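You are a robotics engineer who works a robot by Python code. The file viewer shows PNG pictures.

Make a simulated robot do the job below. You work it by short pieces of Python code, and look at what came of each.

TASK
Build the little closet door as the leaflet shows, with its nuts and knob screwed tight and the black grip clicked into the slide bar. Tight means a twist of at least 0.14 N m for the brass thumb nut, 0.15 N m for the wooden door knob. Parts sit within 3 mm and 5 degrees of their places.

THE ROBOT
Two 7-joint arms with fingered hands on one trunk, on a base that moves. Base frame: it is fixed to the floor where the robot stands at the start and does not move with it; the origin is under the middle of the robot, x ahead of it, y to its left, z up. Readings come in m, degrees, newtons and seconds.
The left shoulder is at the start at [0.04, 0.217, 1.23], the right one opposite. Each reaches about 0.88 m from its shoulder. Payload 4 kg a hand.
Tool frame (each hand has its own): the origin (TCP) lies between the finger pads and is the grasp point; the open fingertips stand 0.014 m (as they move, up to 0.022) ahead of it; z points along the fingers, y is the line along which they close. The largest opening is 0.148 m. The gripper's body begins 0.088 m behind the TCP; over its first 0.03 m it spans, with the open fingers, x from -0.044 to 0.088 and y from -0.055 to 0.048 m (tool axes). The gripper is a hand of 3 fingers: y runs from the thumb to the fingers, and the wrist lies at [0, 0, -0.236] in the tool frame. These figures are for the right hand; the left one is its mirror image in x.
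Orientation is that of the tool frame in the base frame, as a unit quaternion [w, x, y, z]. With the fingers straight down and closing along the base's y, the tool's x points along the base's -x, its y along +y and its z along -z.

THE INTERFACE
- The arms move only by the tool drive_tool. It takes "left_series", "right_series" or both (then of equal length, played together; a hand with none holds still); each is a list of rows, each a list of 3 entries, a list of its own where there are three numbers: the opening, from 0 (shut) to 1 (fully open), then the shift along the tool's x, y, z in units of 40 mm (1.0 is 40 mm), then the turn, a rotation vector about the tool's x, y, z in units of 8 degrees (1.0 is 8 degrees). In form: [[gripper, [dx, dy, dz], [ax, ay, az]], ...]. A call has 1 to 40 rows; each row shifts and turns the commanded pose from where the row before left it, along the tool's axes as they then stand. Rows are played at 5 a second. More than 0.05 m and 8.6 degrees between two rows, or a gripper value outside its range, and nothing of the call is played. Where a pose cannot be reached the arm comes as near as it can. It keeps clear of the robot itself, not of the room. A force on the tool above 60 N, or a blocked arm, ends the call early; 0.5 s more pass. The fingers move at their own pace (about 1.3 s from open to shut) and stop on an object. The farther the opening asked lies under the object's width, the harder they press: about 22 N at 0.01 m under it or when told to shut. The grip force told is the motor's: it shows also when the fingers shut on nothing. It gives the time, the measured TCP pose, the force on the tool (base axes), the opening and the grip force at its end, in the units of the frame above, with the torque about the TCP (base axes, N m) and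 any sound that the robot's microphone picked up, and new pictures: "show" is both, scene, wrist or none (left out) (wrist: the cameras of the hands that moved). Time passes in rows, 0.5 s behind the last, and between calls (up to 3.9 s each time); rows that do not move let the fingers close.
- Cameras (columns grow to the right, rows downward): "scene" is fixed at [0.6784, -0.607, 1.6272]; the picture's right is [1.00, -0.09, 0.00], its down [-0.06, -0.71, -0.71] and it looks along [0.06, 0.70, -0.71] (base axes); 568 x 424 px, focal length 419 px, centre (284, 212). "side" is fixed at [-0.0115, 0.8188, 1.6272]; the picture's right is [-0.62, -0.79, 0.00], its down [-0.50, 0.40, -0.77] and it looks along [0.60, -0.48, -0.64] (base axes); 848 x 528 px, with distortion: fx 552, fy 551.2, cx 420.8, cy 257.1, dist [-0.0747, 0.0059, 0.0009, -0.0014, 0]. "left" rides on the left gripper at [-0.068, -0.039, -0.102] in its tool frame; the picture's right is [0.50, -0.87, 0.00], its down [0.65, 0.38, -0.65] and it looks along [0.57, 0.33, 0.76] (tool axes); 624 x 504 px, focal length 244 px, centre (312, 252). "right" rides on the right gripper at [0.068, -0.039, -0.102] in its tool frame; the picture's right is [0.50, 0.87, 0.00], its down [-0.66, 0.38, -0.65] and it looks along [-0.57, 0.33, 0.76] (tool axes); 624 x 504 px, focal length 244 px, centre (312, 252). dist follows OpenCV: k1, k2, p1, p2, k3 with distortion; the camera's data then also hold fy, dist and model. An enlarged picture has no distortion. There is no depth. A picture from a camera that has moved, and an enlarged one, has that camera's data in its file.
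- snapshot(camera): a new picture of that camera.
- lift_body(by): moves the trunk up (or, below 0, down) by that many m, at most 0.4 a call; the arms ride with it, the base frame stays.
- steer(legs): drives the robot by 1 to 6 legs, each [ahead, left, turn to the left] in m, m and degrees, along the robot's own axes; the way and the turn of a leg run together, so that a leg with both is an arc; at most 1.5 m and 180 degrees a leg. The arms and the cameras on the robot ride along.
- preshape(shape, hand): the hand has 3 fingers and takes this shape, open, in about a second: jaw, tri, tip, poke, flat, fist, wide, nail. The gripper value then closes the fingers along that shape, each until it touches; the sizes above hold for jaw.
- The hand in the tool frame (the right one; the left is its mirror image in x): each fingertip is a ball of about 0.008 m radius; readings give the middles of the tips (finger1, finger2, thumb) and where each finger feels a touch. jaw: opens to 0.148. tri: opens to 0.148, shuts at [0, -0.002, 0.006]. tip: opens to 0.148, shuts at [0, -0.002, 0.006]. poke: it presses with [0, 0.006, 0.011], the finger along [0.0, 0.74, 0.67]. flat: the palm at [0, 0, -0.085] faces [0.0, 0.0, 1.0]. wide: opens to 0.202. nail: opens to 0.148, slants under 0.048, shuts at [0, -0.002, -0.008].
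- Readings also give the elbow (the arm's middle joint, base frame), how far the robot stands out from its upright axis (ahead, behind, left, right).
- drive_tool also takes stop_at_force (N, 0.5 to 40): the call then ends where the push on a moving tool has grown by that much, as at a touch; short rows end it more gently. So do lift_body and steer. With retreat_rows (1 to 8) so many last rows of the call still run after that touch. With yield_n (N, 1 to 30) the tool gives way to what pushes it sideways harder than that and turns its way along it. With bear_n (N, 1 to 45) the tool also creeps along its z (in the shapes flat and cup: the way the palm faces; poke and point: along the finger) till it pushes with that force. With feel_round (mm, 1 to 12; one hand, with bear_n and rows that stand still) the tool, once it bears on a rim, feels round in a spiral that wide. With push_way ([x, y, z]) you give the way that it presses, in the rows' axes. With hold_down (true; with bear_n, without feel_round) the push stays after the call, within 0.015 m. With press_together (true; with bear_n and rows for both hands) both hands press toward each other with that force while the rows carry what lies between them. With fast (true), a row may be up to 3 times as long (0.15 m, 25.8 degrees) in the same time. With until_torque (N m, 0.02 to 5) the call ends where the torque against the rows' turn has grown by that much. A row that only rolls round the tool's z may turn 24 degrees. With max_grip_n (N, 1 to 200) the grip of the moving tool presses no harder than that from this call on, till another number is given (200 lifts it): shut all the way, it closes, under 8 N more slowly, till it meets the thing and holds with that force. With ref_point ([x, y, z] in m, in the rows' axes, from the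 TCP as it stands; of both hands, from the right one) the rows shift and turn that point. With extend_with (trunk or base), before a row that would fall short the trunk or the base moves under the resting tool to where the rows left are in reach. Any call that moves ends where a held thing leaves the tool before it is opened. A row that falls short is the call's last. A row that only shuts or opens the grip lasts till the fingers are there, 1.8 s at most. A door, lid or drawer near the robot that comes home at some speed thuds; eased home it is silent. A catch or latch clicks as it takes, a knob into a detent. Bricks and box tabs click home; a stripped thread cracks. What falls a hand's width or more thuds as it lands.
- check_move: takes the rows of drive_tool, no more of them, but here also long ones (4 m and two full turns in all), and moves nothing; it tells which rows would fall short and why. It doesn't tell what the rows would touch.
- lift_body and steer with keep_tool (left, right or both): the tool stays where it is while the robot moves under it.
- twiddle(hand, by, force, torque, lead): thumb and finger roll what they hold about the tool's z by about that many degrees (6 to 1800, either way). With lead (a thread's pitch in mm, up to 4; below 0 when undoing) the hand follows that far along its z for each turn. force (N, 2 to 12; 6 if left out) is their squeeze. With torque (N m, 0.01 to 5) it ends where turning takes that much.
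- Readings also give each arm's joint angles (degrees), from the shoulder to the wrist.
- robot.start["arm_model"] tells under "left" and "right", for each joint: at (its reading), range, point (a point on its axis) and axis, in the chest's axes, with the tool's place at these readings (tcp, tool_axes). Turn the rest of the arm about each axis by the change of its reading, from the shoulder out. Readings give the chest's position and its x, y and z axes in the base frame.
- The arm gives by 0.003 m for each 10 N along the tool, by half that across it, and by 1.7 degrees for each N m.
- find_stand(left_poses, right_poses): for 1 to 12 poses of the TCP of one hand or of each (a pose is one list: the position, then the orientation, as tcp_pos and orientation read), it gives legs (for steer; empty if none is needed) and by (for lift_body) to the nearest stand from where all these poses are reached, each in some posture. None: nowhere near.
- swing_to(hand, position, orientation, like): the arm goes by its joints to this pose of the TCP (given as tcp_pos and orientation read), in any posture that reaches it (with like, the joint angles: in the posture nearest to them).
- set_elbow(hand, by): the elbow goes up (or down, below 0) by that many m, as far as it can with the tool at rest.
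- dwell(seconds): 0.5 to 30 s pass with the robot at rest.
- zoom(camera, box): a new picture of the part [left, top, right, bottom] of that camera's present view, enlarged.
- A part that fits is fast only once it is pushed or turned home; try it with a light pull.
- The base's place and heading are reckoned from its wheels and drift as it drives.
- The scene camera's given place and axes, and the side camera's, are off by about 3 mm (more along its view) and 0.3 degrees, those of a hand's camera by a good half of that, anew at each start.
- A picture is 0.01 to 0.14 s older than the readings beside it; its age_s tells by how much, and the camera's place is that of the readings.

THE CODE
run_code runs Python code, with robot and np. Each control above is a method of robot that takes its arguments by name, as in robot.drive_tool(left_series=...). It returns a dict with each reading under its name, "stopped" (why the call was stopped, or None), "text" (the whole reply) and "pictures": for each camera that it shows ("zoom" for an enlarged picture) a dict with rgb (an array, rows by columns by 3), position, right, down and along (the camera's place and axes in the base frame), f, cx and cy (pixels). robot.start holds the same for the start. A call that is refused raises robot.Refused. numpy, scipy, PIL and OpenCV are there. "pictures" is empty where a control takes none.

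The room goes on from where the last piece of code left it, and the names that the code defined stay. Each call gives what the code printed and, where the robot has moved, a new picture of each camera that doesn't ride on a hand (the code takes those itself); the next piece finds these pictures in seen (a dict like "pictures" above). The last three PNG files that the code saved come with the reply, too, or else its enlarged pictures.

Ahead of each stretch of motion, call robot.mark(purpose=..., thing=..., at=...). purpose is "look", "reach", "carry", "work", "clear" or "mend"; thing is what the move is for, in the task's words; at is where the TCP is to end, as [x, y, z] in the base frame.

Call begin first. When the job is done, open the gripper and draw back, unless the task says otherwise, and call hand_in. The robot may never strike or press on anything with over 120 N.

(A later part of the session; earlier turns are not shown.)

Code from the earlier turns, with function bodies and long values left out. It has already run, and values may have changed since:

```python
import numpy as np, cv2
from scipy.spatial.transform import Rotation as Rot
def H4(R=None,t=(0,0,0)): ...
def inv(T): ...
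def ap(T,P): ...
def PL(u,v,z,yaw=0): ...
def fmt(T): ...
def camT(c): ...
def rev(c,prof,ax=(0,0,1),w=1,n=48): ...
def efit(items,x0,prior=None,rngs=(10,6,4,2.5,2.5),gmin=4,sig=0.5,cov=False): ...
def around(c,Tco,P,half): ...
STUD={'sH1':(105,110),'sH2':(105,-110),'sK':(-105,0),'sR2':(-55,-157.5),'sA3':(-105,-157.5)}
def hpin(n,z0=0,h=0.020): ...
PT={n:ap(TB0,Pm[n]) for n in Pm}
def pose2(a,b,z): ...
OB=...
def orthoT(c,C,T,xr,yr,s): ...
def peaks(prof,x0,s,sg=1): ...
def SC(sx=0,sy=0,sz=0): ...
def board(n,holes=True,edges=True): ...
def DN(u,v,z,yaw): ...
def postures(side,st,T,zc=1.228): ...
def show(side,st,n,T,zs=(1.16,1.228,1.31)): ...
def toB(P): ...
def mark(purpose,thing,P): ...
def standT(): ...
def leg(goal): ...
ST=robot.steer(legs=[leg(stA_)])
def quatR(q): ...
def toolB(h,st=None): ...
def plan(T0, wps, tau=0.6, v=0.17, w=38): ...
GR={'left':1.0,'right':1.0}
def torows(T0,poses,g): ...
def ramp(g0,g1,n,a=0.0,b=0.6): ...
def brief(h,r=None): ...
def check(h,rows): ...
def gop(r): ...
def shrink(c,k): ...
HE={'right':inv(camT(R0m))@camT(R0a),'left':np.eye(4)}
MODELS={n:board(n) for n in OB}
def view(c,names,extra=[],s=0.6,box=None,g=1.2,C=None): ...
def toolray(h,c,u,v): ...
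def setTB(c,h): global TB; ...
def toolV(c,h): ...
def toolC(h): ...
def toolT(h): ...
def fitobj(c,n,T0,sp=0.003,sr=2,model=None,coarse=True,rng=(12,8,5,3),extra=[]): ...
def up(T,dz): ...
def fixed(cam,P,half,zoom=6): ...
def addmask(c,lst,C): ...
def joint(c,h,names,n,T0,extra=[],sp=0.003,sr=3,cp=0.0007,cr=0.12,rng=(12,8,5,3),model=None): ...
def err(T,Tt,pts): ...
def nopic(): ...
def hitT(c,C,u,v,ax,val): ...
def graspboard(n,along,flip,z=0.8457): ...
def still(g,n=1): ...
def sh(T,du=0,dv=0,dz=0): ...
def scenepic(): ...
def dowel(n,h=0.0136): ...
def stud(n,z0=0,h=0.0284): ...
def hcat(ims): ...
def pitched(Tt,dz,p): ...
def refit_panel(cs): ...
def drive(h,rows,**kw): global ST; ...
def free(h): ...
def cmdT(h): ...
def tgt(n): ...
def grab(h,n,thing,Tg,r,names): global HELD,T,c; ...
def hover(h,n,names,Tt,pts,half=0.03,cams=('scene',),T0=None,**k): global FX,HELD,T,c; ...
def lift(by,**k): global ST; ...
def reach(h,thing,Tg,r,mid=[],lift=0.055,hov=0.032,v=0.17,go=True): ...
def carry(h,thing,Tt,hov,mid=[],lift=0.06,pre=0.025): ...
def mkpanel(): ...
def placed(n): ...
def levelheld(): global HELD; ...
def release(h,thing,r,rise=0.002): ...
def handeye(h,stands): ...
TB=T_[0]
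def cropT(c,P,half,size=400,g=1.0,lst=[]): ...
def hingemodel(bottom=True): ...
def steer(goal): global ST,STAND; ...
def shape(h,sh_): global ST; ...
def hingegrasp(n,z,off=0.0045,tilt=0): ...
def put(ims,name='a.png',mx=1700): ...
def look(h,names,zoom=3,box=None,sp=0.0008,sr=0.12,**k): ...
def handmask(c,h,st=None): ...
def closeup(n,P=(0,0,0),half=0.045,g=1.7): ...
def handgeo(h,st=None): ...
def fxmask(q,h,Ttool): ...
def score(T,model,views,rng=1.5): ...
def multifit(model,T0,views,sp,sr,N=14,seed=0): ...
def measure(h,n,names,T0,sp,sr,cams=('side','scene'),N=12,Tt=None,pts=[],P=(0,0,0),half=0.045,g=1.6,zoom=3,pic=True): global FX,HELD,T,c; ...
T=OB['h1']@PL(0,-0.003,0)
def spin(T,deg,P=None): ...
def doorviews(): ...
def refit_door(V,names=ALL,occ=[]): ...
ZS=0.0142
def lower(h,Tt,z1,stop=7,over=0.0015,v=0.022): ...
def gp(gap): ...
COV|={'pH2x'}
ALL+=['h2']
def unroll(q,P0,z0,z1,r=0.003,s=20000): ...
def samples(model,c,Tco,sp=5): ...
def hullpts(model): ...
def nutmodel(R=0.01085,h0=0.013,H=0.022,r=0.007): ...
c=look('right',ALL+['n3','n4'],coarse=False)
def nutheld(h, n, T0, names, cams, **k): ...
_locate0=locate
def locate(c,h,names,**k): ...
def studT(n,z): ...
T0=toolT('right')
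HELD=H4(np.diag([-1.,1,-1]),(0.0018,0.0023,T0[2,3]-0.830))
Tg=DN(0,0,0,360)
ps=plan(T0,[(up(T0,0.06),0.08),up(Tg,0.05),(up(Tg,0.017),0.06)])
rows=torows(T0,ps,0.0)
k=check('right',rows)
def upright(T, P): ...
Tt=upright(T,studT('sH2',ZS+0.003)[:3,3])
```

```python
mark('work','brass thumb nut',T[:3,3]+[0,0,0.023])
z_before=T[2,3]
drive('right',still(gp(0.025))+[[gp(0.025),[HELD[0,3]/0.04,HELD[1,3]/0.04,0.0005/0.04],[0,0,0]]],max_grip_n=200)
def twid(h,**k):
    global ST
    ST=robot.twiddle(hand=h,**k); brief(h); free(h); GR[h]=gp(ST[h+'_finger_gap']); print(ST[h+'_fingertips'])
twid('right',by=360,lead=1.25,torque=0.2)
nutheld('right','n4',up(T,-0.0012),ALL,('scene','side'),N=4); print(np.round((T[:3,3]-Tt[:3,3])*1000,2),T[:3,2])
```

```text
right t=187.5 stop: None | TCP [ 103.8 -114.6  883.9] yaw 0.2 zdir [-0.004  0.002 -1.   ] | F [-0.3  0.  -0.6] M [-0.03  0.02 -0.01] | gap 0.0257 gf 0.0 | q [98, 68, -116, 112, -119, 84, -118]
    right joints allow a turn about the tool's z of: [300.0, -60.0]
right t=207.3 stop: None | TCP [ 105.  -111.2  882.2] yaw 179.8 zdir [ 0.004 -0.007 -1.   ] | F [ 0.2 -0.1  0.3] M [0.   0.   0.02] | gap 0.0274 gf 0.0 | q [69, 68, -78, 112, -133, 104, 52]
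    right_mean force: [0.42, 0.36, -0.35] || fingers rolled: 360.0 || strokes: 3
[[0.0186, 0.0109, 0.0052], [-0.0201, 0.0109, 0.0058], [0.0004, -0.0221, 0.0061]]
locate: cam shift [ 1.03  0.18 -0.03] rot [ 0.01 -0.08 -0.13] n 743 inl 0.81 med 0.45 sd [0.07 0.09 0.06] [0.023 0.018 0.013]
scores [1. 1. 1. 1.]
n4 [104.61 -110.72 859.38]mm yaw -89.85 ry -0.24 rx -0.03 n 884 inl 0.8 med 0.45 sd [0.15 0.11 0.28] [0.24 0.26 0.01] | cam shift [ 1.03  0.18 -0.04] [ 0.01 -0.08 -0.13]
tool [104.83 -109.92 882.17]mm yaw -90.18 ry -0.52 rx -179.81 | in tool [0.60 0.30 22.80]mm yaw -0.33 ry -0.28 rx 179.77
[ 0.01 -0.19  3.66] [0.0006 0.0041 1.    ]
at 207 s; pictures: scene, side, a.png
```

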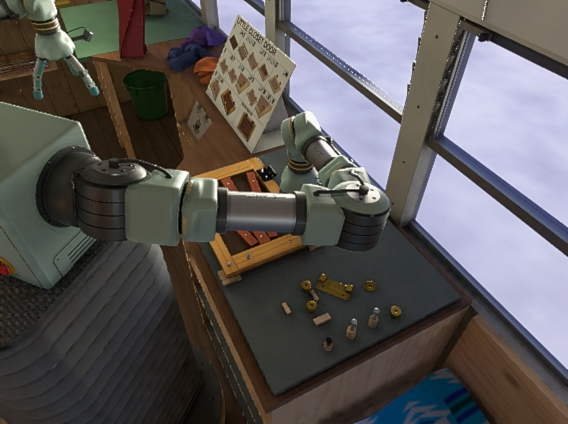

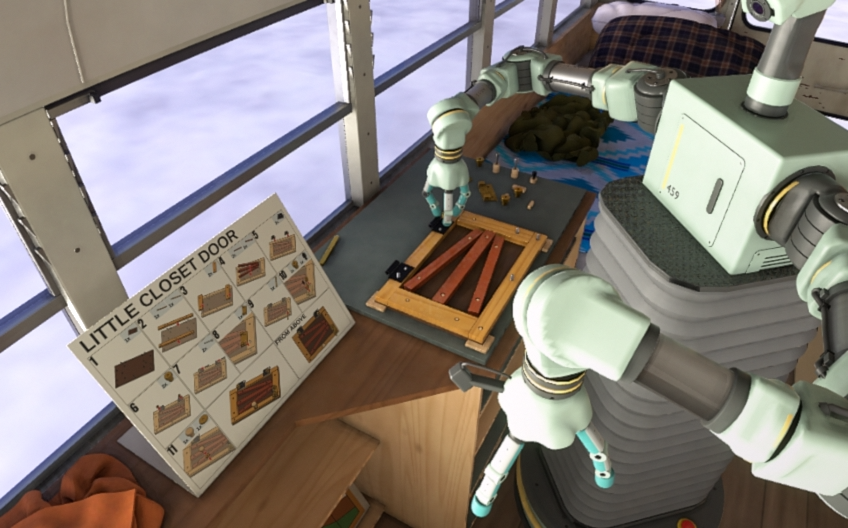

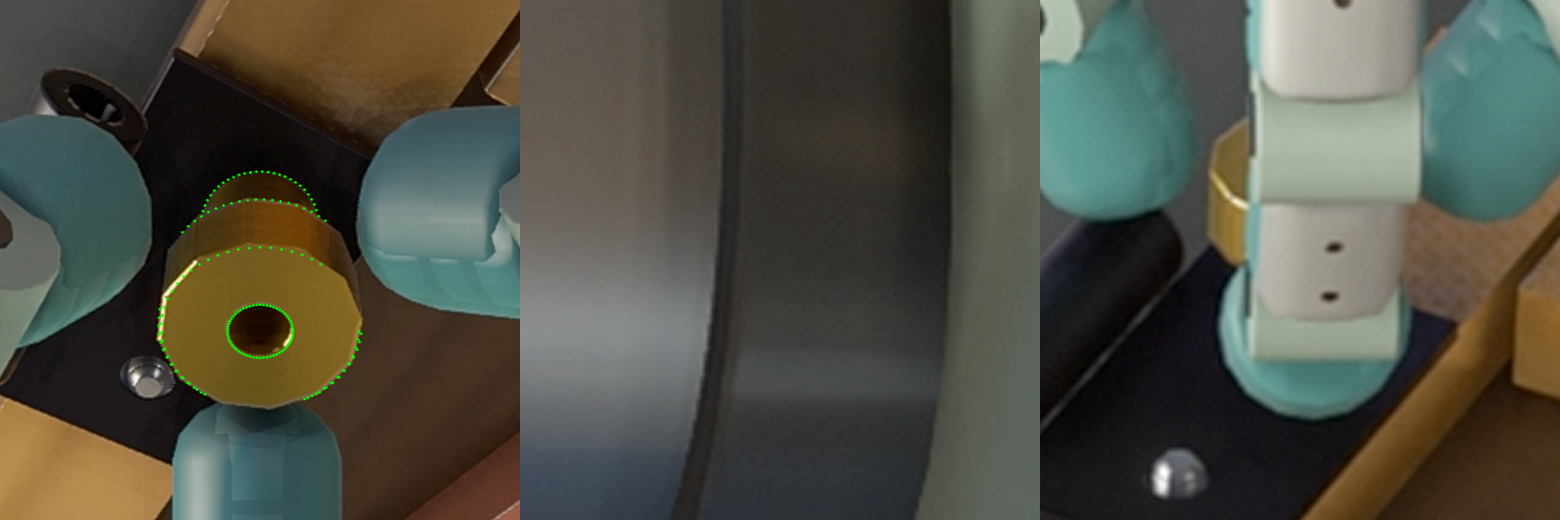

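```python
def nutz(n,stud_,seat,views,z0):
    B=studT(stud_,seat); out=[]
    for q in views:
        try:
            x,info=efit([(q,MODELS[n],lambda x: inv(q['C'])@B@PL(x[1],x[2],x[0]))],[z0,0,0],lambda x: np.array([(x[0]-z0)/0.003,x[1]/0.00005,x[2]/0.00005]),(6,4,2.5,2)); out.append((round(x[0]*1000,2),info['n'],info['inl']))
        except ValueError: out.append(None)
    print('gap under',n,out)
nutz('n4','sH2',ZS+0.003,[c]+FX,0.0033)
print(ST['text'])
```

```text
gap under n4 [(np.float64(3.5), 141, 0.76), None, None]
time: 207.3
left_tcp_pos: [0.1739, 0.5062, 1.0456]
left_orientation: [0.0, -0.529, 0.849, -0.001]
left_ft_force: [-0.2, -0.5, -0.5]
left_mean force: [-0.16, 0.14, -0.06]
left_torque: [0.04, -0.02, 0.0]
left_finger_gap: 0.1478
left_grasp_force: 0.0
left_shape: jaw
left_fingertips: [[-0.0704, 0.0413, 0.0062], [0.0704, 0.0408, 0.0066], [0.0, -0.0825, 0.0055]]
left_joint angles: [94.9, 54.7, -82.2, 96.3, -130.6, 126.5, -92.5]
left_elbow: [-0.0706, 0.374, 1.2291]
right_tcp_pos: [0.7802, 0.1187, 0.8849]
right_orientation: [0.0, 0.832, -0.554, 0.004]
right_ft_force: [0.2, 0.0, 0.3]
right_mean force: [0.42, 0.36, -0.35]
right_torque: [0.0, 0.0, 0.02]
right_finger_gap: 0.0274
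right_grasp_force: 0.0
right_shape: tip
right_fingertips: [[0.0186, 0.0109, 0.0052], [-0.0201, 0.0109, 0.0058], [0.0004, -0.0221, 0.0061]]
right_joint angles: [68.7, 68.4, -78.2, 112.3, -133.0, 103.5, 52.4]
right_elbow: [0.8307, -0.1575, 1.1522]
trunk travel left (down, up): [-0.376, 0.13]
robot x, y, heading: [0.257, -0.0902, 64.1]
stands out: [0.595, 0.276, 0.568, 0.617]
chest position: [0.2587, -0.0864, 1.2022]
chest axes: [[0.4394, 0.8983, -0.004], [-0.8983, 0.4394, 0.0002], [0.002, 0.0035, 1.0]]
fingers rolled: 360.0
strokes: 3
at 207 s; pictures: none, as the robot has not moved
```

```python
def roll(deg,g,step=22):
    n=int(np.ceil(abs(deg)/step)); w=np.ones(n+1); w[0]=w[-1]=0.5
    return [[float(g),[0,0,0],[0,0,float(deg*k_/w.sum()/8)]] for k_ in w]
T0=toolV(c,'right'); P=studT('sH2',0)[:3,3]; dlt=T0[:3,:3].T@np.array([P[0]-T0[0,3],P[1]-T0[1,3],0])
g=GR['right']; rows=[[g,(dlt/0.04).tolist(),[0,0,0]]]+roll(-205,g)+still(0.0)
k=check('right',rows+roll(320,0))
drive('right',rows,max_grip_n=12); print(fmt(toolT('right')))
drive('right',roll(315,0.0,18),bear_n=3,until_torque=0.12); print(fmt(toolT('right')))
nutheld('right','n4',up(T,-0.0012),ALL,('scene','side'),N=4); print(np.round((T[:3,3]-Tt[:3,3])*1000,2),T[:3,2]); nutz('n4','sH2',ZS+0.003,[c]+FX,T[2,3]-Tt[2,3])
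```

```text
check: every row is in reach
right fingertips at the last pose, as now bent (base frame): [[0.762, 0.13, 0.878], [0.8, 0.129, 0.878], [0.779, 0.097, 0.878]]
right t=211.5 stop: None | TCP [ 103.9 -112.5  881.7] yaw 25.1 zdir [ 0.004 -0.004 -1.   ] | F [-1.4  1.5 -0.2] M [-0.01  0.04  0.03] | gap 0.0183 gf 12.0 | q [88, 68, -104, 112, -124, 91, -146]
    right_touch: [[0.0095, 0.0057, 0.0046], [-0.0094, 0.0047, 0.0047], [-0.0009, -0.0102, 0.0046]] || right joints allow a turn about the tool's z of: [350.0, -30.0]
[103.22 -111.16 881.76]mm yaw 115.06 ry 0.36 rx -179.99
right t=215.9 stop: None | TCP [ 103.6 -112.1  878.1] yaw 69.7 zdir [ 0.003 -0.01  -1.   ] | F [-2.6 -1.1  2.8] M [0.03 0.01 0.03] | gap 0.0192 gf 12.3 | q [50, 65, -54, 112, -144, 116, 154]
    right_touch: [[0.0083, 0.0067, 0.0049], [-0.0104, 0.005, 0.0051], [-0.0008, -0.01, 0.0048]] || right joints allow a turn about the tool's z of: [30.0, -340.0]
[103.58 -111.21 879.23]mm yaw 159.70 ry 0.13 rx -179.61
locate: cam shift [0.34 1.04 0.3 ] rot [-0.09  0.11 -0.06] n 570 inl 0.76 med 0.51 sd [0.09 0.16 0.09] [0.071 0.03  0.023]
scores [0.9  0.9  0.9  0.89]
n4 [104.46 -110.53 858.37]mm yaw -89.85 ry 0.17 rx -0.69 n 626 inl 0.78 med 0.49 sd [0.15 0.12 0.19] [0.27 0.45 0.01] | cam shift [0.34 1.04 0.3 ] [-0.09  0.11 -0.06]
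tool [103.74 -110.43 879.36]mm yaw 159.64 ry 0.06 rx -179.48 | in tool [-0.69 0.34 20.99]mm yaw -110.51 ry -0.67 rx 179.43
[-0.14  0.    2.65] [ 0.0121 -0.0029  0.9999]
gap under n4 [(np.float64(2.75), 41, 0.88), (np.float64(2.37), 1, 0.0), (np.float64(2.68), 13, 0.92)]
at 216 s; pictures: scene, side, a.png
```

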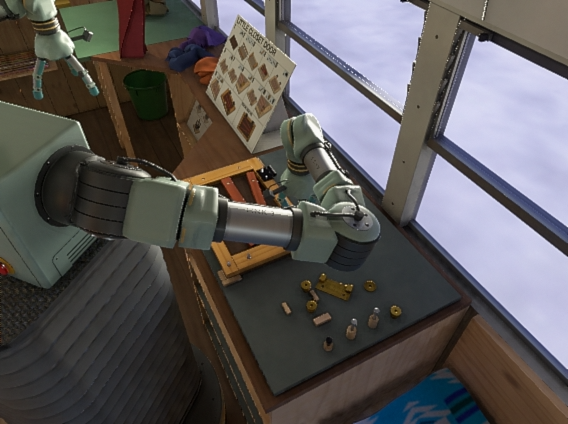

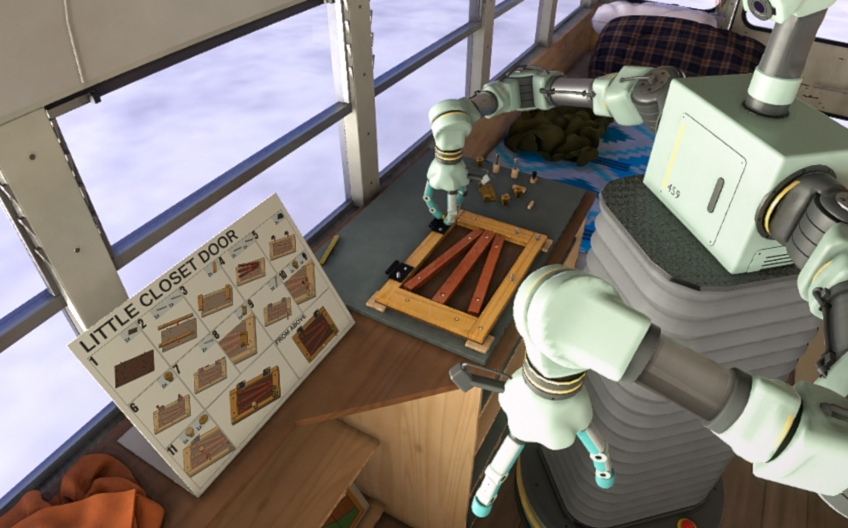

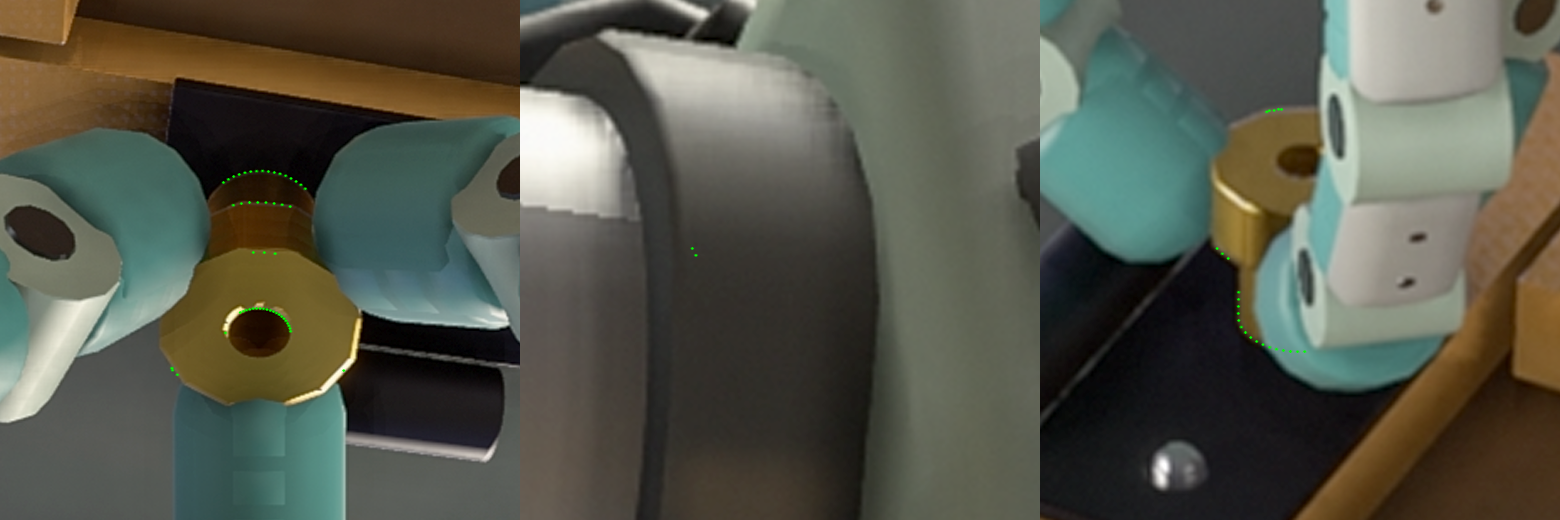

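```python
def q7(h): return ST[h+'_joint angles'][6]*(1 if h=='right' else -1)
def stroke(h,P,ztcp,back,fwd,grip=7,tq=0.09,gap=0.026):
    # open, centre on the axis P at height ztcp, wind back, grip, turn
    T0=toolT(h); dlt=T0[:3,:3].T@np.array([P[0]-T0[0,3],P[1]-T0[1,3],ztcp-T0[2,3]]); dlt[:2]*=(np.abs(dlt[:2])>0.0008)
    g=gp(gap); rows=still(g)+[[g,(dlt/0.04).tolist(),[0,0,0]]]+roll(-back,g,23)+still(0.0)
    drive(h,rows,max_grip_n=grip); y0=toolT(h)
    drive(h,roll(fwd,0.0,20),until_torque=tq); y1=toolT(h)
    a=(np.degrees(np.arctan2(y0[1,1],y0[0,1])-np.arctan2(y1[1,1],y1[0,1])))%360
    print('turned %.0f'%a,'elbow',np.round(ap(TB,ST[h+'_elbow']),3)); return a,ST['stopped']
setTB(c,'right'); P=studT('sH2',0)[:3,3]
a,st_=stroke('right',P,0.8815,300,290,grip=8)
if not st_: a,st_=stroke('right',P,0.8807,290,290,grip=8)
nutheld('right','n4',up(T,-0.0016),ALL,('scene','side'),N=4); nutz('n4','sH2',ZS+0.003,[c]+FX,T[2,3]-Tt[2,3])
```

```text
TB [-659.70 83.84 -2.52]mm yaw -22.90 ry 0.00 rx 0.00
right t=221.1 stop: None | TCP [ 106.9 -109.9  880. ] yaw 9.7 zdir [ 0.009 -0.008 -1.   ] | F [ 1.4 -0.6  1. ] M [-0.02 -0.02 -0.02] | gap 0.0188 gf 5.9 | q [82, 68, -97, 112, -127, 93, -132]
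    right_touch: [[0.0088, 0.0028, 0.0053], [-0.0094, 0.0042, 0.0065], [-0.0005, -0.0115, 0.0063]] || right joints allow a turn about the tool's z of: [330.0, -40.0]
right t=224.9 stop: None | TCP [ 105.9 -109.3  879.2] yaw 79.6 zdir [ 0.004 -0.007 -1.   ] | F [ 0.4  3.1 -0.2] M [0.02 0.   0.01] | gap 0.017 gf 7.7 | q [49, 65, -53, 112, -145, 116, 143]
    right_touch: [[0.0083, 0.0037, 0.0068], [-0.0084, 0.0053, 0.0055], [0.0001, -0.0109, 0.0059]] || right joints allow a turn about the tool's z of: [40.0, -330.0]
turned 290 elbow [ 0.034 -0.379  1.103]
right t=230.4 stop: None | TCP [ 104.3 -112.8  880.1] yaw 10.0 zdir [ 0.008 -0.007 -1.   ] | F [-0.8 -0.9  0. ] M [-0.02 -0.    0.03] | gap 0.0156 gf 5.6 | q [82, 69, -96, 113, -127, 93, -132]
    right_touch: [[0.0107, 0.0068, 0.0067], [-0.0087, 0.005, 0.0064], [0.0001, -0.009, 0.0066]] || right joints allow a turn about the tool's z of: [330.0, -40.0]
right t=234.1 stop: None | TCP [ 104.4 -113.7  880.9] yaw 79.8 zdir [-0.    -0.008 -1.   ] | F [-0.6 -2.1 -0.4] M [ 0.01 -0.03  0.01] | gap 0.0157 gf 7.8 | q [48, 65, -52, 112, -145, 117, 143]
    right_touch: [[0.0094, 0.0071, 0.0063], [-0.0103, 0.0066, 0.0059], [-0.0011, -0.0079, 0.005]] || right joints allow a turn about the tool's z of: [40.0, -330.0]
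turned 290 elbow [ 0.032 -0.385  1.104]
locate: cam shift [-0.29 -0.07  0.23] rot [-0.01  0.14  0.1 ] n 659 inl 0.81 med 0.49 sd [0.08 0.11 0.07] [0.049 0.026 0.02 ]
scores [0.64 0.63 0.63 0.62]
n4 [104.32 -110.65 857.00]mm yaw -89.85 ry -0.08 rx -0.55 n 745 inl 0.8 med 0.48 sd [0.11 0.11 0.14] [0.27 0.35 0.01] | cam shift [-0.31 -0.07  0.22] [-0.    0.14  0.1 ]
tool [103.86 -112.76 880.10]mm yaw 170.04 ry 0.06 rx -179.46 | in tool [-0.07 2.37 23.08]mm yaw -100.11 ry -0.46 rx 179.48
gap under n4 [(np.float64(1.1), 53, 0.81), (np.float64(1.69), 6, 0.67), (np.float64(1.63), 25, 0.76)]
at 234 s; pictures: scene, side, a.png
```

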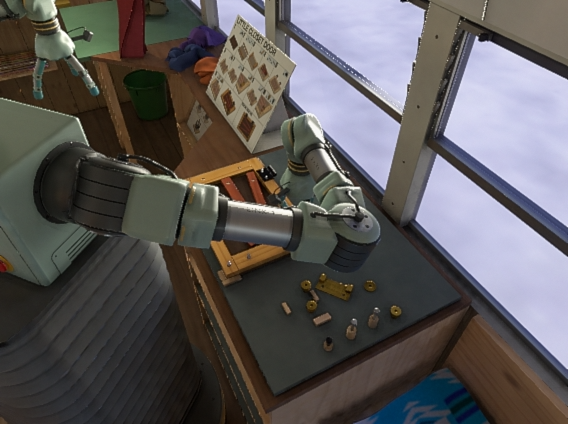

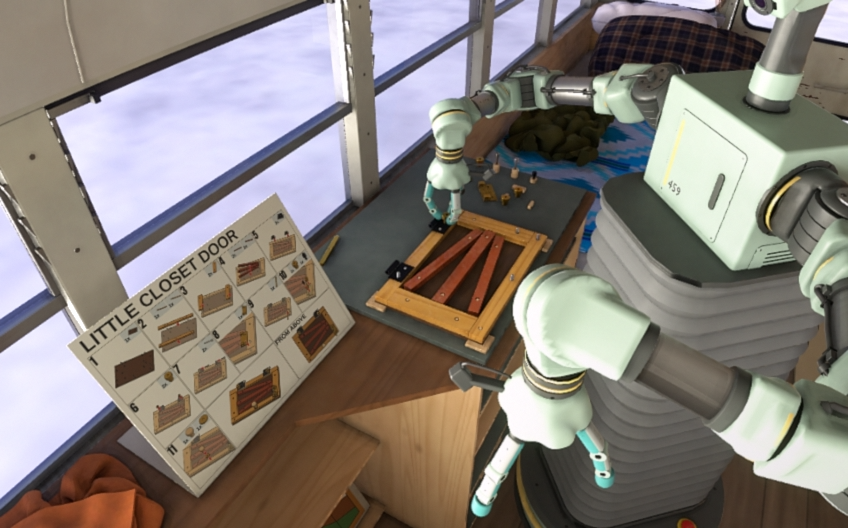

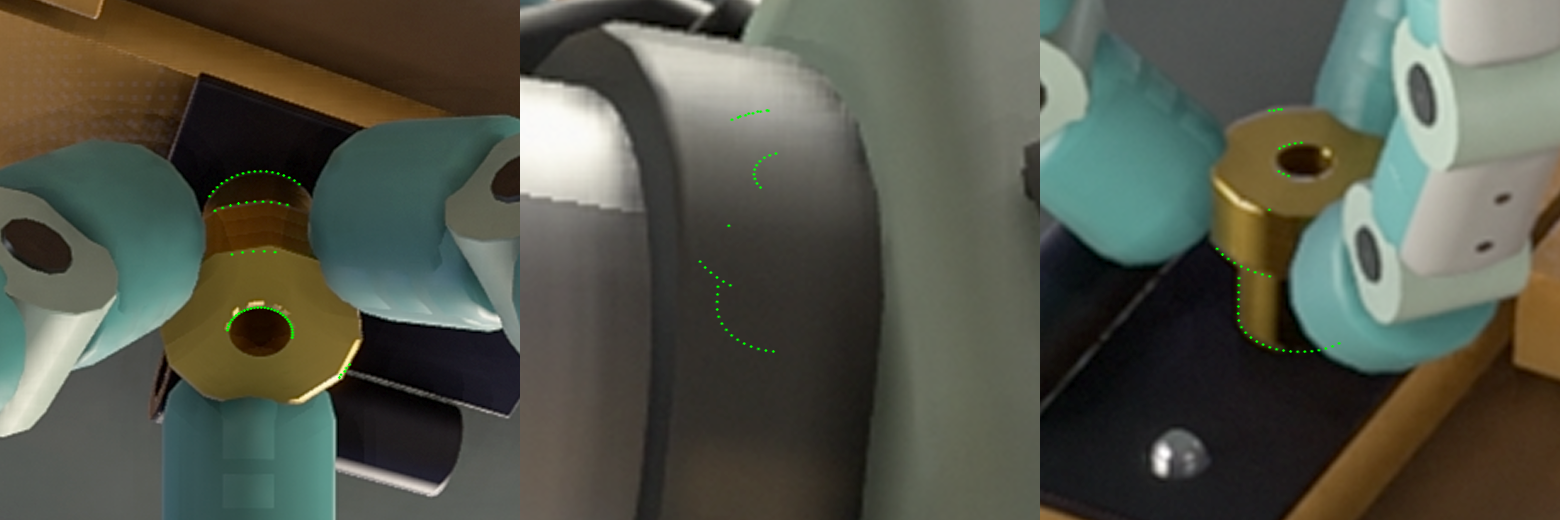

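```python
def stroke(h,back,fwd,shift=(0,0,0),grip=8,tq=0.09,gap=0.026,step=20):
    T0=toolT(h); dlt=T0[:3,:3].T@np.array(shift,float)
    g=gp(gap); rows=[[g,[0,0,0],[0,0,0]]]+([[g,(dlt/0.04).tolist(),[0,0,0]]] if np.any(dlt) else [])+roll(-back,g,23)+still(0.0)
    drive(h,rows,max_grip_n=grip); y0=toolT(h)
    drive(h,roll(fwd,0.0,step),until_torque=tq); y1=toolT(h)
    a=(np.degrees(np.arctan2(y0[1,1],y0[0,1])-np.arctan2(y1[1,1],y1[0,1]))+10)%360-10
    print('turned %.0f'%a,'elbow',np.round(ap(TB,ST[h+'_elbow']),3)); return a,ST['stopped']
a,st_=stroke('right',290,280,shift=(0.0006,0.0022,0.0))
if not st_: a,st_=stroke('right',280,280,step=12)
nutheld('right','n4',up(T,-0.0011),ALL,('side',),N=4); nutz('n4','sH2',ZS+0.003,[c]+FX,T[2,3]-Tt[2,3])
```

```text
right t=239.4 stop: None | TCP [ 104.5 -111.1  881. ] yaw 10.0 zdir [ 0.002 -0.003 -1.   ] | F [-1.6 -1.5  0.7] M [-0.01  0.01  0.  ] | gap 0.016 gf 5.7 | q [80, 69, -95, 112, -127, 94, -133]
    right_touch: [[0.0088, 0.004, 0.0067], [-0.0102, 0.0058, 0.0055], [0.0014, -0.0114, 0.0062]] || right joints allow a turn about the tool's z of: [330.0, -40.0]
right t=243.0 stop: None | TCP [ 104.1 -111.9  880.2] yaw 89.8 zdir [ 0.003 -0.005 -1.   ] | F [-0.8 -3.2  0.1] M [-0.03 -0.01  0.04] | gap 0.0177 gf 7.8 | q [50, 65, -55, 112, -144, 115, 134]
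    right_touch: [[0.0085, 0.0037, 0.0051], [-0.0087, 0.0059, 0.0062], [-0.0015, -0.0098, 0.0063]] || right joints allow a turn about the tool's z of: [50.0, -320.0]
turned 280 elbow [ 0.034 -0.383  1.112]
right t=248.2 stop: None | TCP [ 104.6 -110.5  880.8] yaw 9.9 zdir [ 0.007 -0.005 -1.   ] | F [ 1.1 -0.   0. ] M [-0.04 -0.02  0.03] | gap 0.0201 gf 7.7 | q [83, 69, -98, 112, -126, 92, -132]
    right_touch: [[0.0076, 0.006, 0.0052], [-0.009, 0.006, 0.0062], [-0.0018, -0.0108, 0.0049]] || right joints allow a turn about the tool's z of: [330.0, -40.0]
right t=250.0 stop: stopped in row 6 (right hand): the torque grew by the amount asked; the commanded pose is now the measured one | TCP [ 106.2 -111.1  879.5] yaw -39.3 zdir [ 0.004 -0.001 -1.   ] | F [ 3.9 -0.6  0.1] M [ 0.03 -0.02  0.11] | gap 0.0193 gf 8.3 | q [77, 69, -91, 112, -128, 96, -85]
    right_touch: [[0.0079, 0.0055, 0.0046], [-0.0095, 0.0048, 0.0059], [0.0008, -0.0127, 0.0041]] || right joints allow a turn about the tool's z of: [280.0, -90.0] || stopped in row 6 (right hand): the torque grew by the amount asked; the commanded pose is now the measured one
turned 49 elbow [ 0.046 -0.383  1.173]
locate: cam shift [ 0.58 -0.04  0.12] rot [ 0.05  0.1  -0.15] n 503 inl 0.73 med 0.46 sd [0.08 0.08 0.09] [0.028 0.027 0.019]
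scores [0.92 0.91 0.91 0.91]
n4 [104.58 -110.55 855.98]mm yaw -89.85 ry 0.21 rx 0.56 n 584 inl 0.75 med 0.43 sd [0.19 0.1  0.31] [0.33 0.31 0.01] | cam shift [ 0.56 -0.    0.14] [ 0.05  0.1  -0.14]
tool [105.88 -110.98 880.09]mm yaw 50.62 ry -0.13 rx 179.96 | in tool [-0.55 -1.29 24.11]mm yaw 140.46 ry -0.14 rx -179.55
gap under n4 [(np.float64(0.5), 66, 0.77), (np.float64(0.46), 18, 0.78)]
at 250 s; pictures: scene, side, a.png
```

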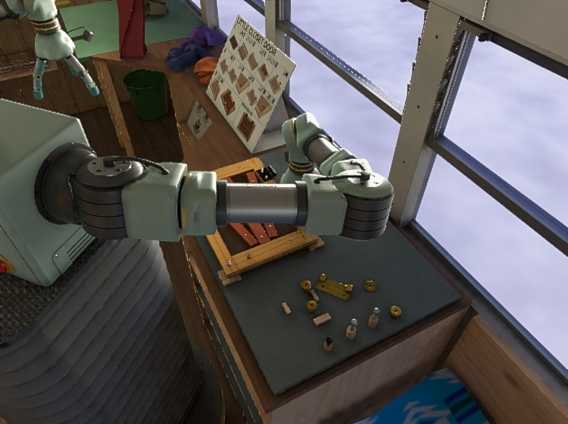

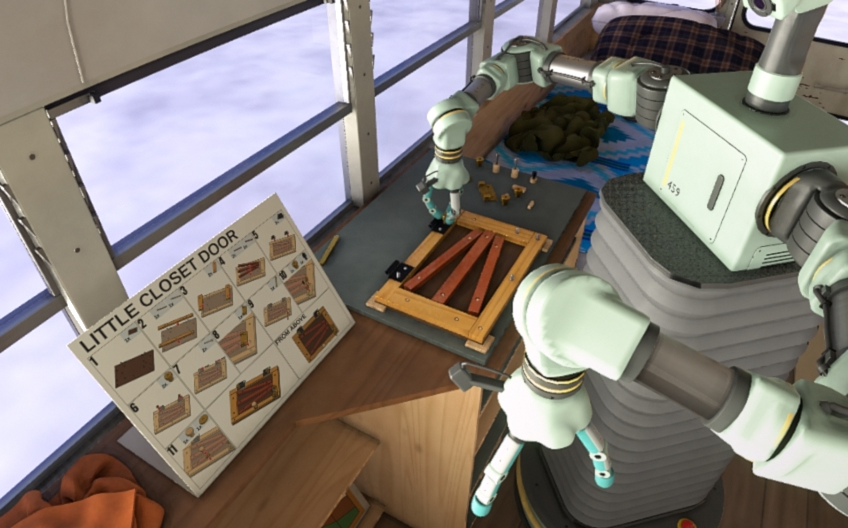

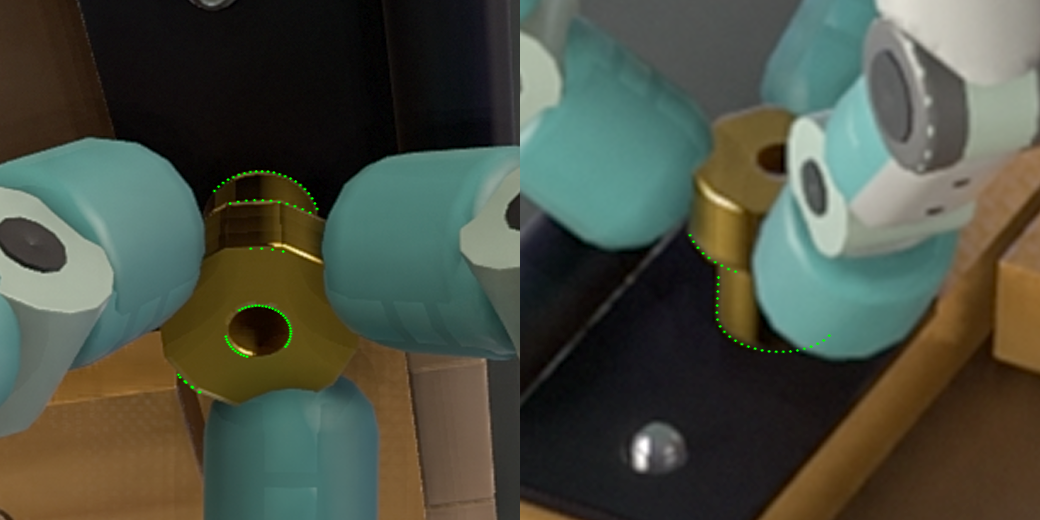

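```python
def tqz(h): return float(quatR(ST[h+'_orientation'])[:,2]@ST[h+'_torque'])
def yawof(h): T_=toolT(h); return np.degrees(np.arctan2(T_[1,1],T_[0,1]))
y0=yawof('right')
drive('right',still(0.0,2),max_grip_n=200); print('tq',tqz('right'))
drive('right',[[0.0,[0,0,0],[0,0,3/8]]]*20,until_torque=0.12); print('tq',tqz('right'),'turned',y0-yawof('right'),ST['right_fingertips'])
nopic()
```

```text
right t=250.7 stop: None | TCP [ 106.3 -111.4  879. ] yaw -39.0 zdir [ 0.    -0.002 -1.   ] | F [ 2.8 -1.2  0.2] M [ 0.04 -0.04  0.14] | gap 0.0203 gf 22.2 | q [77, 69, -91, 112, -128, 96, -85]
    right_mean force: [3.05, 0.34, 0.31] || right_touch: [[0.0067, 0.0049, 0.0039], [-0.0086, 0.0054, 0.005], [0.0018, -0.0126, 0.005]] || right joints allow a turn about the tool's z of: [280.0, -90.0]
tq -0.13990762332646062
right t=253.7 stop: stopped in row 9 (right hand): the torque grew by the amount asked; the commanded pose is now the measured one | TCP [ 105.2 -112.5  879.3] yaw -63.0 zdir [ 0.002 -0.002 -1.   ] | F [ 0.9 -2.2  0. ] M [-0.    0.02  0.25] | gap 0.0205 gf 21.8 | q [75, 69, -88, 112, -130, 97, -62]
    right_touch: [[0.0081, 0.0043, 0.0043], [-0.0092, 0.0037, 0.0051], [0.002, -0.0129, 0.0052]] || right joints allow a turn about the tool's z of: [260.0, -110.0] || stopped in row 9 (right hand): the torque grew by the amount asked; the commanded pose is now the measured one
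tq -0.25004494696398144 turned 23.706490925399336 [[0.0127, 0.0072, 0.0046], [-0.0116, 0.008, 0.0046], [0.0004, -0.0166, 0.0052]]
at 254 s; pictures: scene, side, z.png
```

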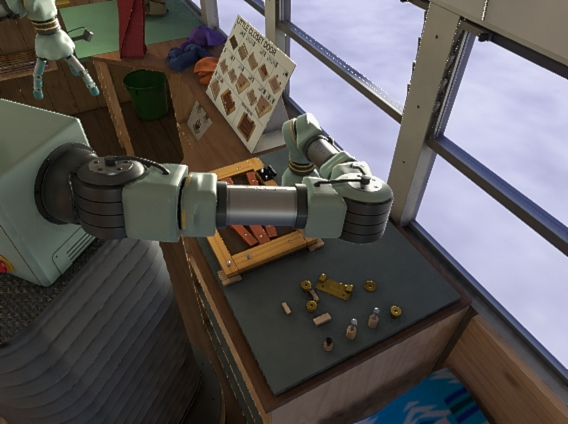

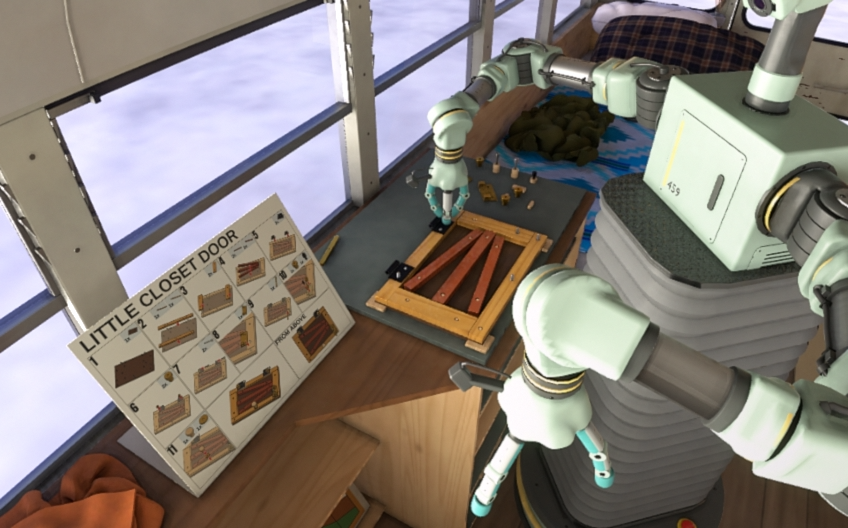

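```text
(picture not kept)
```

```python
OB['n4']=studT('sH2',ZS+0.0033); COV|={'sH2x'}; mkpanel(); ALL+=['n4']
mark('clear','brass thumb nut',toolT('right')[:3,3]); drive('right',still(gp(0.030)))
Tg=DN(*PT['n3'][:2],0.8537,294)
reach('right','brass thumb nut',Tg,0.026,lift=0.035,hov=0.022,mid=[sh(Tg,0.005,0.05,0.062)])
def pinmodel(): return [rev((0,0,0),[(0.0045,-0.012),(0.006,-0.011),(0.006,-0.001),(0.005,0)])]
c=look('right',ALL+['n3','n1','n2'],coarse=False); print(fmt(toolV(c,'right')))
CV3=c
put([view(c,ALL+['n3','n1','n2'],s=0.45,g=1.3)])
```

```text
right t=255.2 stop: None | TCP [ 104.5 -112.8  881.1] yaw -63.6 zdir [ 0.    -0.004 -1.   ] | F [ 0.2 -0.1 -0.3] M [-0.04 -0.01 -0.02] | gap 0.0297 gf 0.0 | q [75, 69, -88, 112, -130, 97, -61]
    right_mean force: [0.79, -0.05, -0.01] || right joints allow a turn about the tool's z of: [260.0, -110.0]
right t=259.6 stop: None | TCP [ 158.7 -432.5  875.6] yaw -66.2 zdir [ 0.004 -0.002 -1.   ] | F [ 0.1 -0.1 -0.3] M [0.01 0.02 0.04] | gap 0.036 gf 0.1 | q [73, 102, -95, 93, -110, 80, -105]
    right joints allow a turn about the tool's z of: [280.0, -60.0]
locate: cam shift [ 1.05 -0.47  0.28] rot [ 0.05 -0.07  0.05] n 384 inl 0.68 med 0.6 sd [0.2  0.26 0.23] [0.097 0.07  0.02 ]
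[159.63 -431.57 875.62]mm yaw 23.70 ry -0.38 rx 179.83
at 260 s; pictures: scene, side, a.png
```

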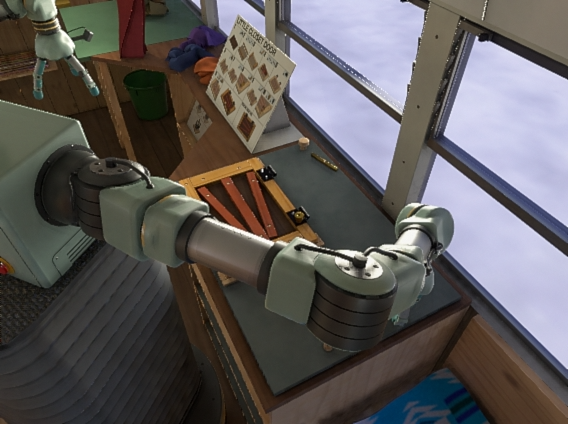

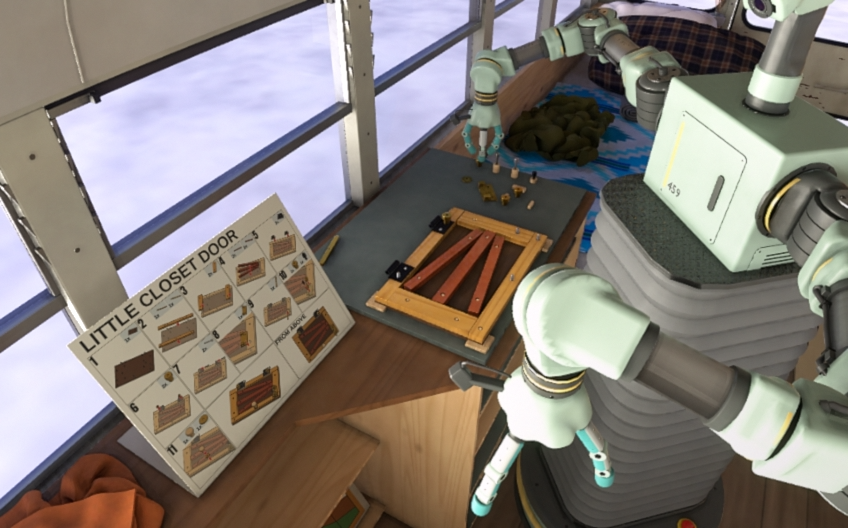

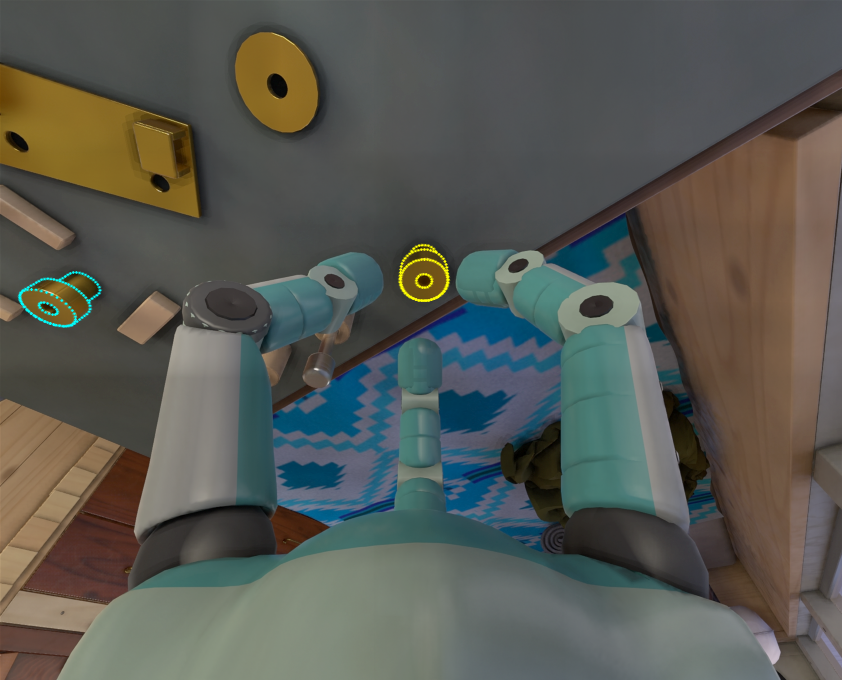

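```python
def picknut(h,n,Tg,grip=7):
    global HELD
    free(h); T0=toolV(c,h); mark('reach','brass thumb nut',Tg[:3,3])
    drive(h,torows(T0,plan(T0,[(Tg,0.05)],tau=0.4),GR[h])+still(0.0,2),max_grip_n=grip); tips=np.array(ST[h+'_fingertips']); print(tips)
    A=np.c_[2*tips[:,:2],np.ones(3)]; ce=np.linalg.solve(A,(tips[:,:2]**2).sum(1))[:2]
    HELD=H4(np.diag([-1.,1,-1]),(ce[0],ce[1],Tg[2,3]-0.830)); print('centre',ce)
def tostud(h,n,thing,stud_,seat,yaw,hov=0.017,lift=0.07,mid=[]):
    global Tt
    free(h); T0=toolT(h); Tt=studT(stud_,seat); Tg=DN(0,0,0,yaw); Tg[:3,3]=Tt[:3,3]-Tg[:3,:3]@HELD[:3,3]
    ps=plan(T0,[(up(T0,lift),0.08)]+mid+[up(Tg,hov+0.03),(up(Tg,hov),0.06)]); rows=torows(T0,ps,0.0); k=robot.check_move(**{h+'_series':rows})
    assert 'every row is in reach' in k['text'],k['text']
    mark('carry',thing,Tg[:3,3]); drive(h,rows); print(ST[h+'_fingertips'])
picknut('right','n3',Tg)
tostud('right','n3','brass thumb nut','sH1',ZS+0.0033,10)
nutheld('right','n3',toolT('right')@HELD,ALL,('scene','side'),N=6); print(np.round((T[:3,3]-Tt[:3,3])*1000,2),T[:3,2])
```

```text
right t=262.5 stop: None | TCP [ 161.1 -430.6  854. ] yaw -66.2 zdir [-0.004  0.002 -1.   ] | F [ 0.6 -0.5  0.7] M [-0.01  0.04  0.01] | gap 0.0188 gf 5.2 | q [72, 100, -98, 90, -108, 76, -105]
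    right_mean force: [-0.18, -0.27, -0.03] || right_touch: [[0.0088, 0.0054, 0.0057], [-0.0094, 0.0039, 0.0062], [-0.0011, -0.0125, 0.0069]] || right joints allow a turn about the tool's z of: [280.0, -60.0]
[[ 0.0134  0.0086  0.0063]
 [-0.0144  0.0076  0.0065]
 [ 0.0007 -0.0173  0.0059]]
centre [-0.0002 -0.0008]
right t=268.8 stop: None | TCP [106.1 110.2 895.1] yaw 10.0 zdir [ 0.001 -0.002 -1.   ] | F [-0.6  0.5 -0.7] M [-0.01 -0.01  0.  ] | gap 0.0197 gf 4.8 | q [82, 35, -90, 84, -128, 102, -131]
    right_touch: [[0.0087, 0.0058, 0.0057], [-0.0082, 0.0048, 0.0055], [-0.002, -0.0118, 0.0051]] || right joints allow a turn about the tool's z of: [320.0, -40.0]
[[0.0134, 0.0086, 0.0063], [-0.0144, 0.0076, 0.0065], [-0.0008, -0.0174, 0.0052]]
locate: cam shift [-0.98  1.43 -0.72] rot [-0.04  0.06  0.13] n 625 inl 0.85 med 0.35 sd [0.07 0.08 0.07] [0.03  0.019 0.018]
scores [0.72 0.72 0.68 0.67 0.66 0.27]
n3 [103.42 110.76 871.39]mm yaw -80.13 ry 0.66 rx -1.46 n 737 inl 0.81 med 0.36 sd [0.14 0.1  0.17] [0.29 0.32 0.01] | cam shift [-0.97  1.41 -0.69] [-0.04  0.06  0.13]
tool [104.45 111.66 895.03]mm yaw 100.01 ry -0.03 rx -179.83 | in tool [-0.72 -1.10 23.65]mm yaw -179.86 ry -0.62 rx 178.70
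[-1.24  1.29 15.37] [ 0.0271 -0.0069  0.9996]
at 269 s; pictures: scene, side, a.png
```

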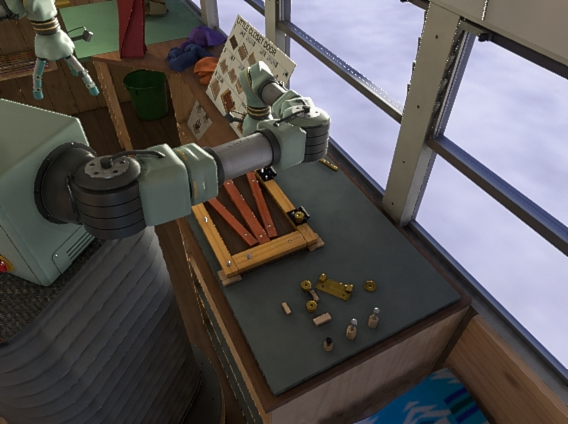

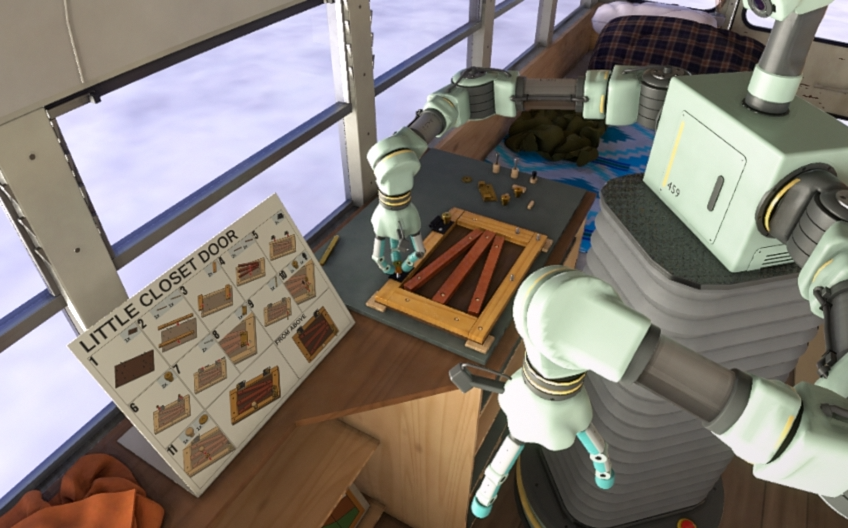

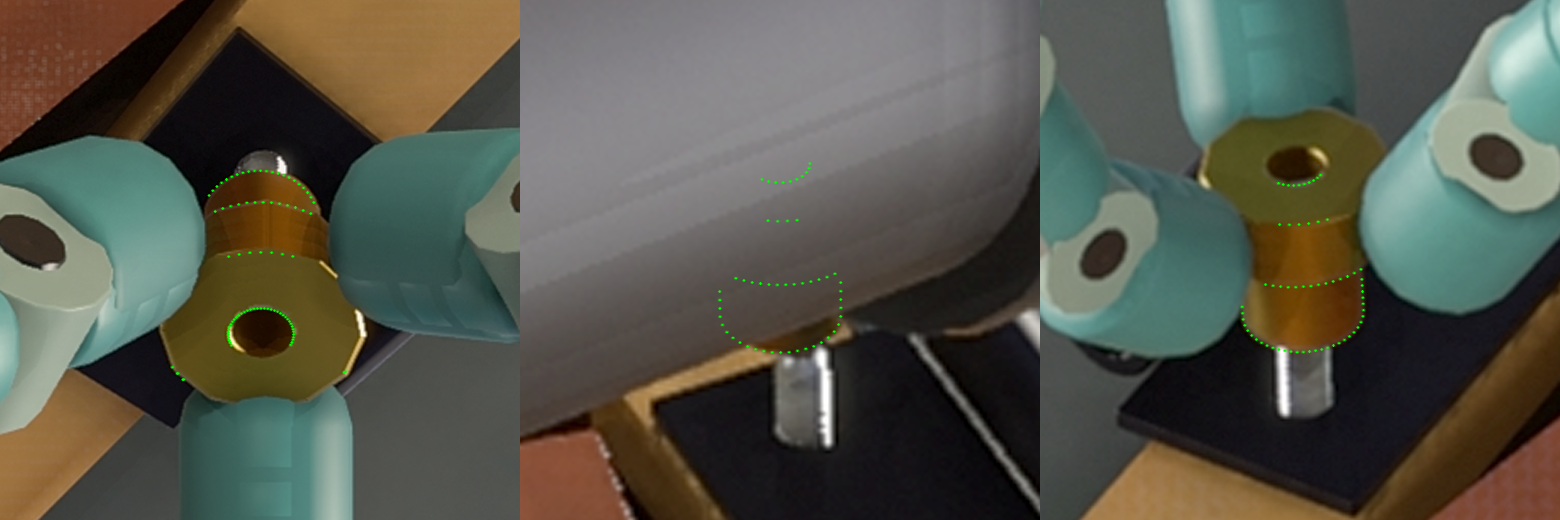

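```python
def seton(h,thing,P,z1=0.0135):
    # shift only: the held thing's middle onto the axis through P
    free(h); T0=toolV(c,h); mid=ap(T,(0,0,0.003)); dx,dy=P[0]-mid[0],P[1]-mid[1]; dz=P[2]-T[2,3]
    ps=plan(T0,[(sh(T0,dx,dy,dz+z1),0.012),(sh(T0,dx,dy,dz),0.009)],tau=0.2)
    drive(h,torows(T0,ps,0.0),stop_at_force=2.5)
seton('right','brass thumb nut',Tt[:3,3]); Tn=toolT('right')@HELD; print('gap',Tn[2,3]-Tt[2,3])
assert Tn[2,3]-Tt[2,3]<0.0065
mark('work','brass thumb nut',Tt[:3,3]+[0,0,0.024])
drive('right',roll(285,0.0,20),bear_n=2,until_torque=0.12); print(np.round(ap(TB,ST['right_elbow']),3))
nutheld('right','n3',up(Tt,0.003),ALL,('side',),N=4); nutz('n3','sH1',ZS+0.0033,[c]+FX,T[2,3]-Tt[2,3])
```

```text
right t=271.2 stop: stopped in row 10 (right hand): the force on the tool changed by as much as was asked; the commanded pose now lies on the row's line, as far along as the tool got | TCP [107.6 110.4 883.7] yaw 9.9 zdir [-0.002 -0.001 -1.   ] | F [-0.1 -0.3  1.4] M [-0.04  0.02  0.01] | gap 0.0199 gf 6.4 | q [81, 35, -91, 83, -128, 100, -131]
    right_touch: [[0.0089, 0.0054, 0.0056], [-0.0089, 0.0039, 0.0042], [-0.0005, -0.0121, 0.0047]] || right joints allow a turn about the tool's z of: [320.0, -40.0] || stopped in row 10 (right hand): the force on the tool changed by as much as was asked; the commanded pose now lies on the row's line, as far along as the tool got
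gap 0.0040477340009583695
right t=275.1 stop: None | TCP [104.8 109.3 882.6] yaw 84.9 zdir [ 0.    -0.006 -1.   ] | F [-0.5  1.7  1. ] M [0.01 0.03 0.07] | gap 0.0185 gf 6.5 | q [62, 30, -56, 83, -165, 131, 130]
    right_touch: [[0.0103, 0.0042, 0.0064], [-0.0092, 0.0041, 0.0067], [0.0005, -0.0103, 0.0046]] || right joints allow a turn about the tool's z of: [40.0, -330.0]
[ 0.045 -0.16   1.066]
locate: cam shift [ 0.19 -0.48 -0.16] rot [0.1  0.1  0.17] n 272 inl 0.65 med 0.63 sd [0.19 0.21 0.13] [0.087 0.065 0.047]
scores [0.74 0.73 0.72 0.65]
n3 [106.06 109.14 859.87]mm yaw -0.02 ry 0.48 rx 0.21 n 365 inl 0.66 med 0.56 sd [0.12 0.09 0.2 ] [0.28 0.25 0.01] | cam shift [ 0.24 -0.58 -0.16] [0.12 0.12 0.19]
tool [106.73 110.27 882.14]mm yaw 175.11 ry -0.22 rx -179.69 | in tool [0.49 -1.06 22.28]mm yaw 175.12 ry -0.23 rx -179.50
gap under n3 [(np.float64(5.42), 53, 0.6), (np.float64(4.01), 17, 0.88)]
at 275 s; pictures: scene, side, a.png
```

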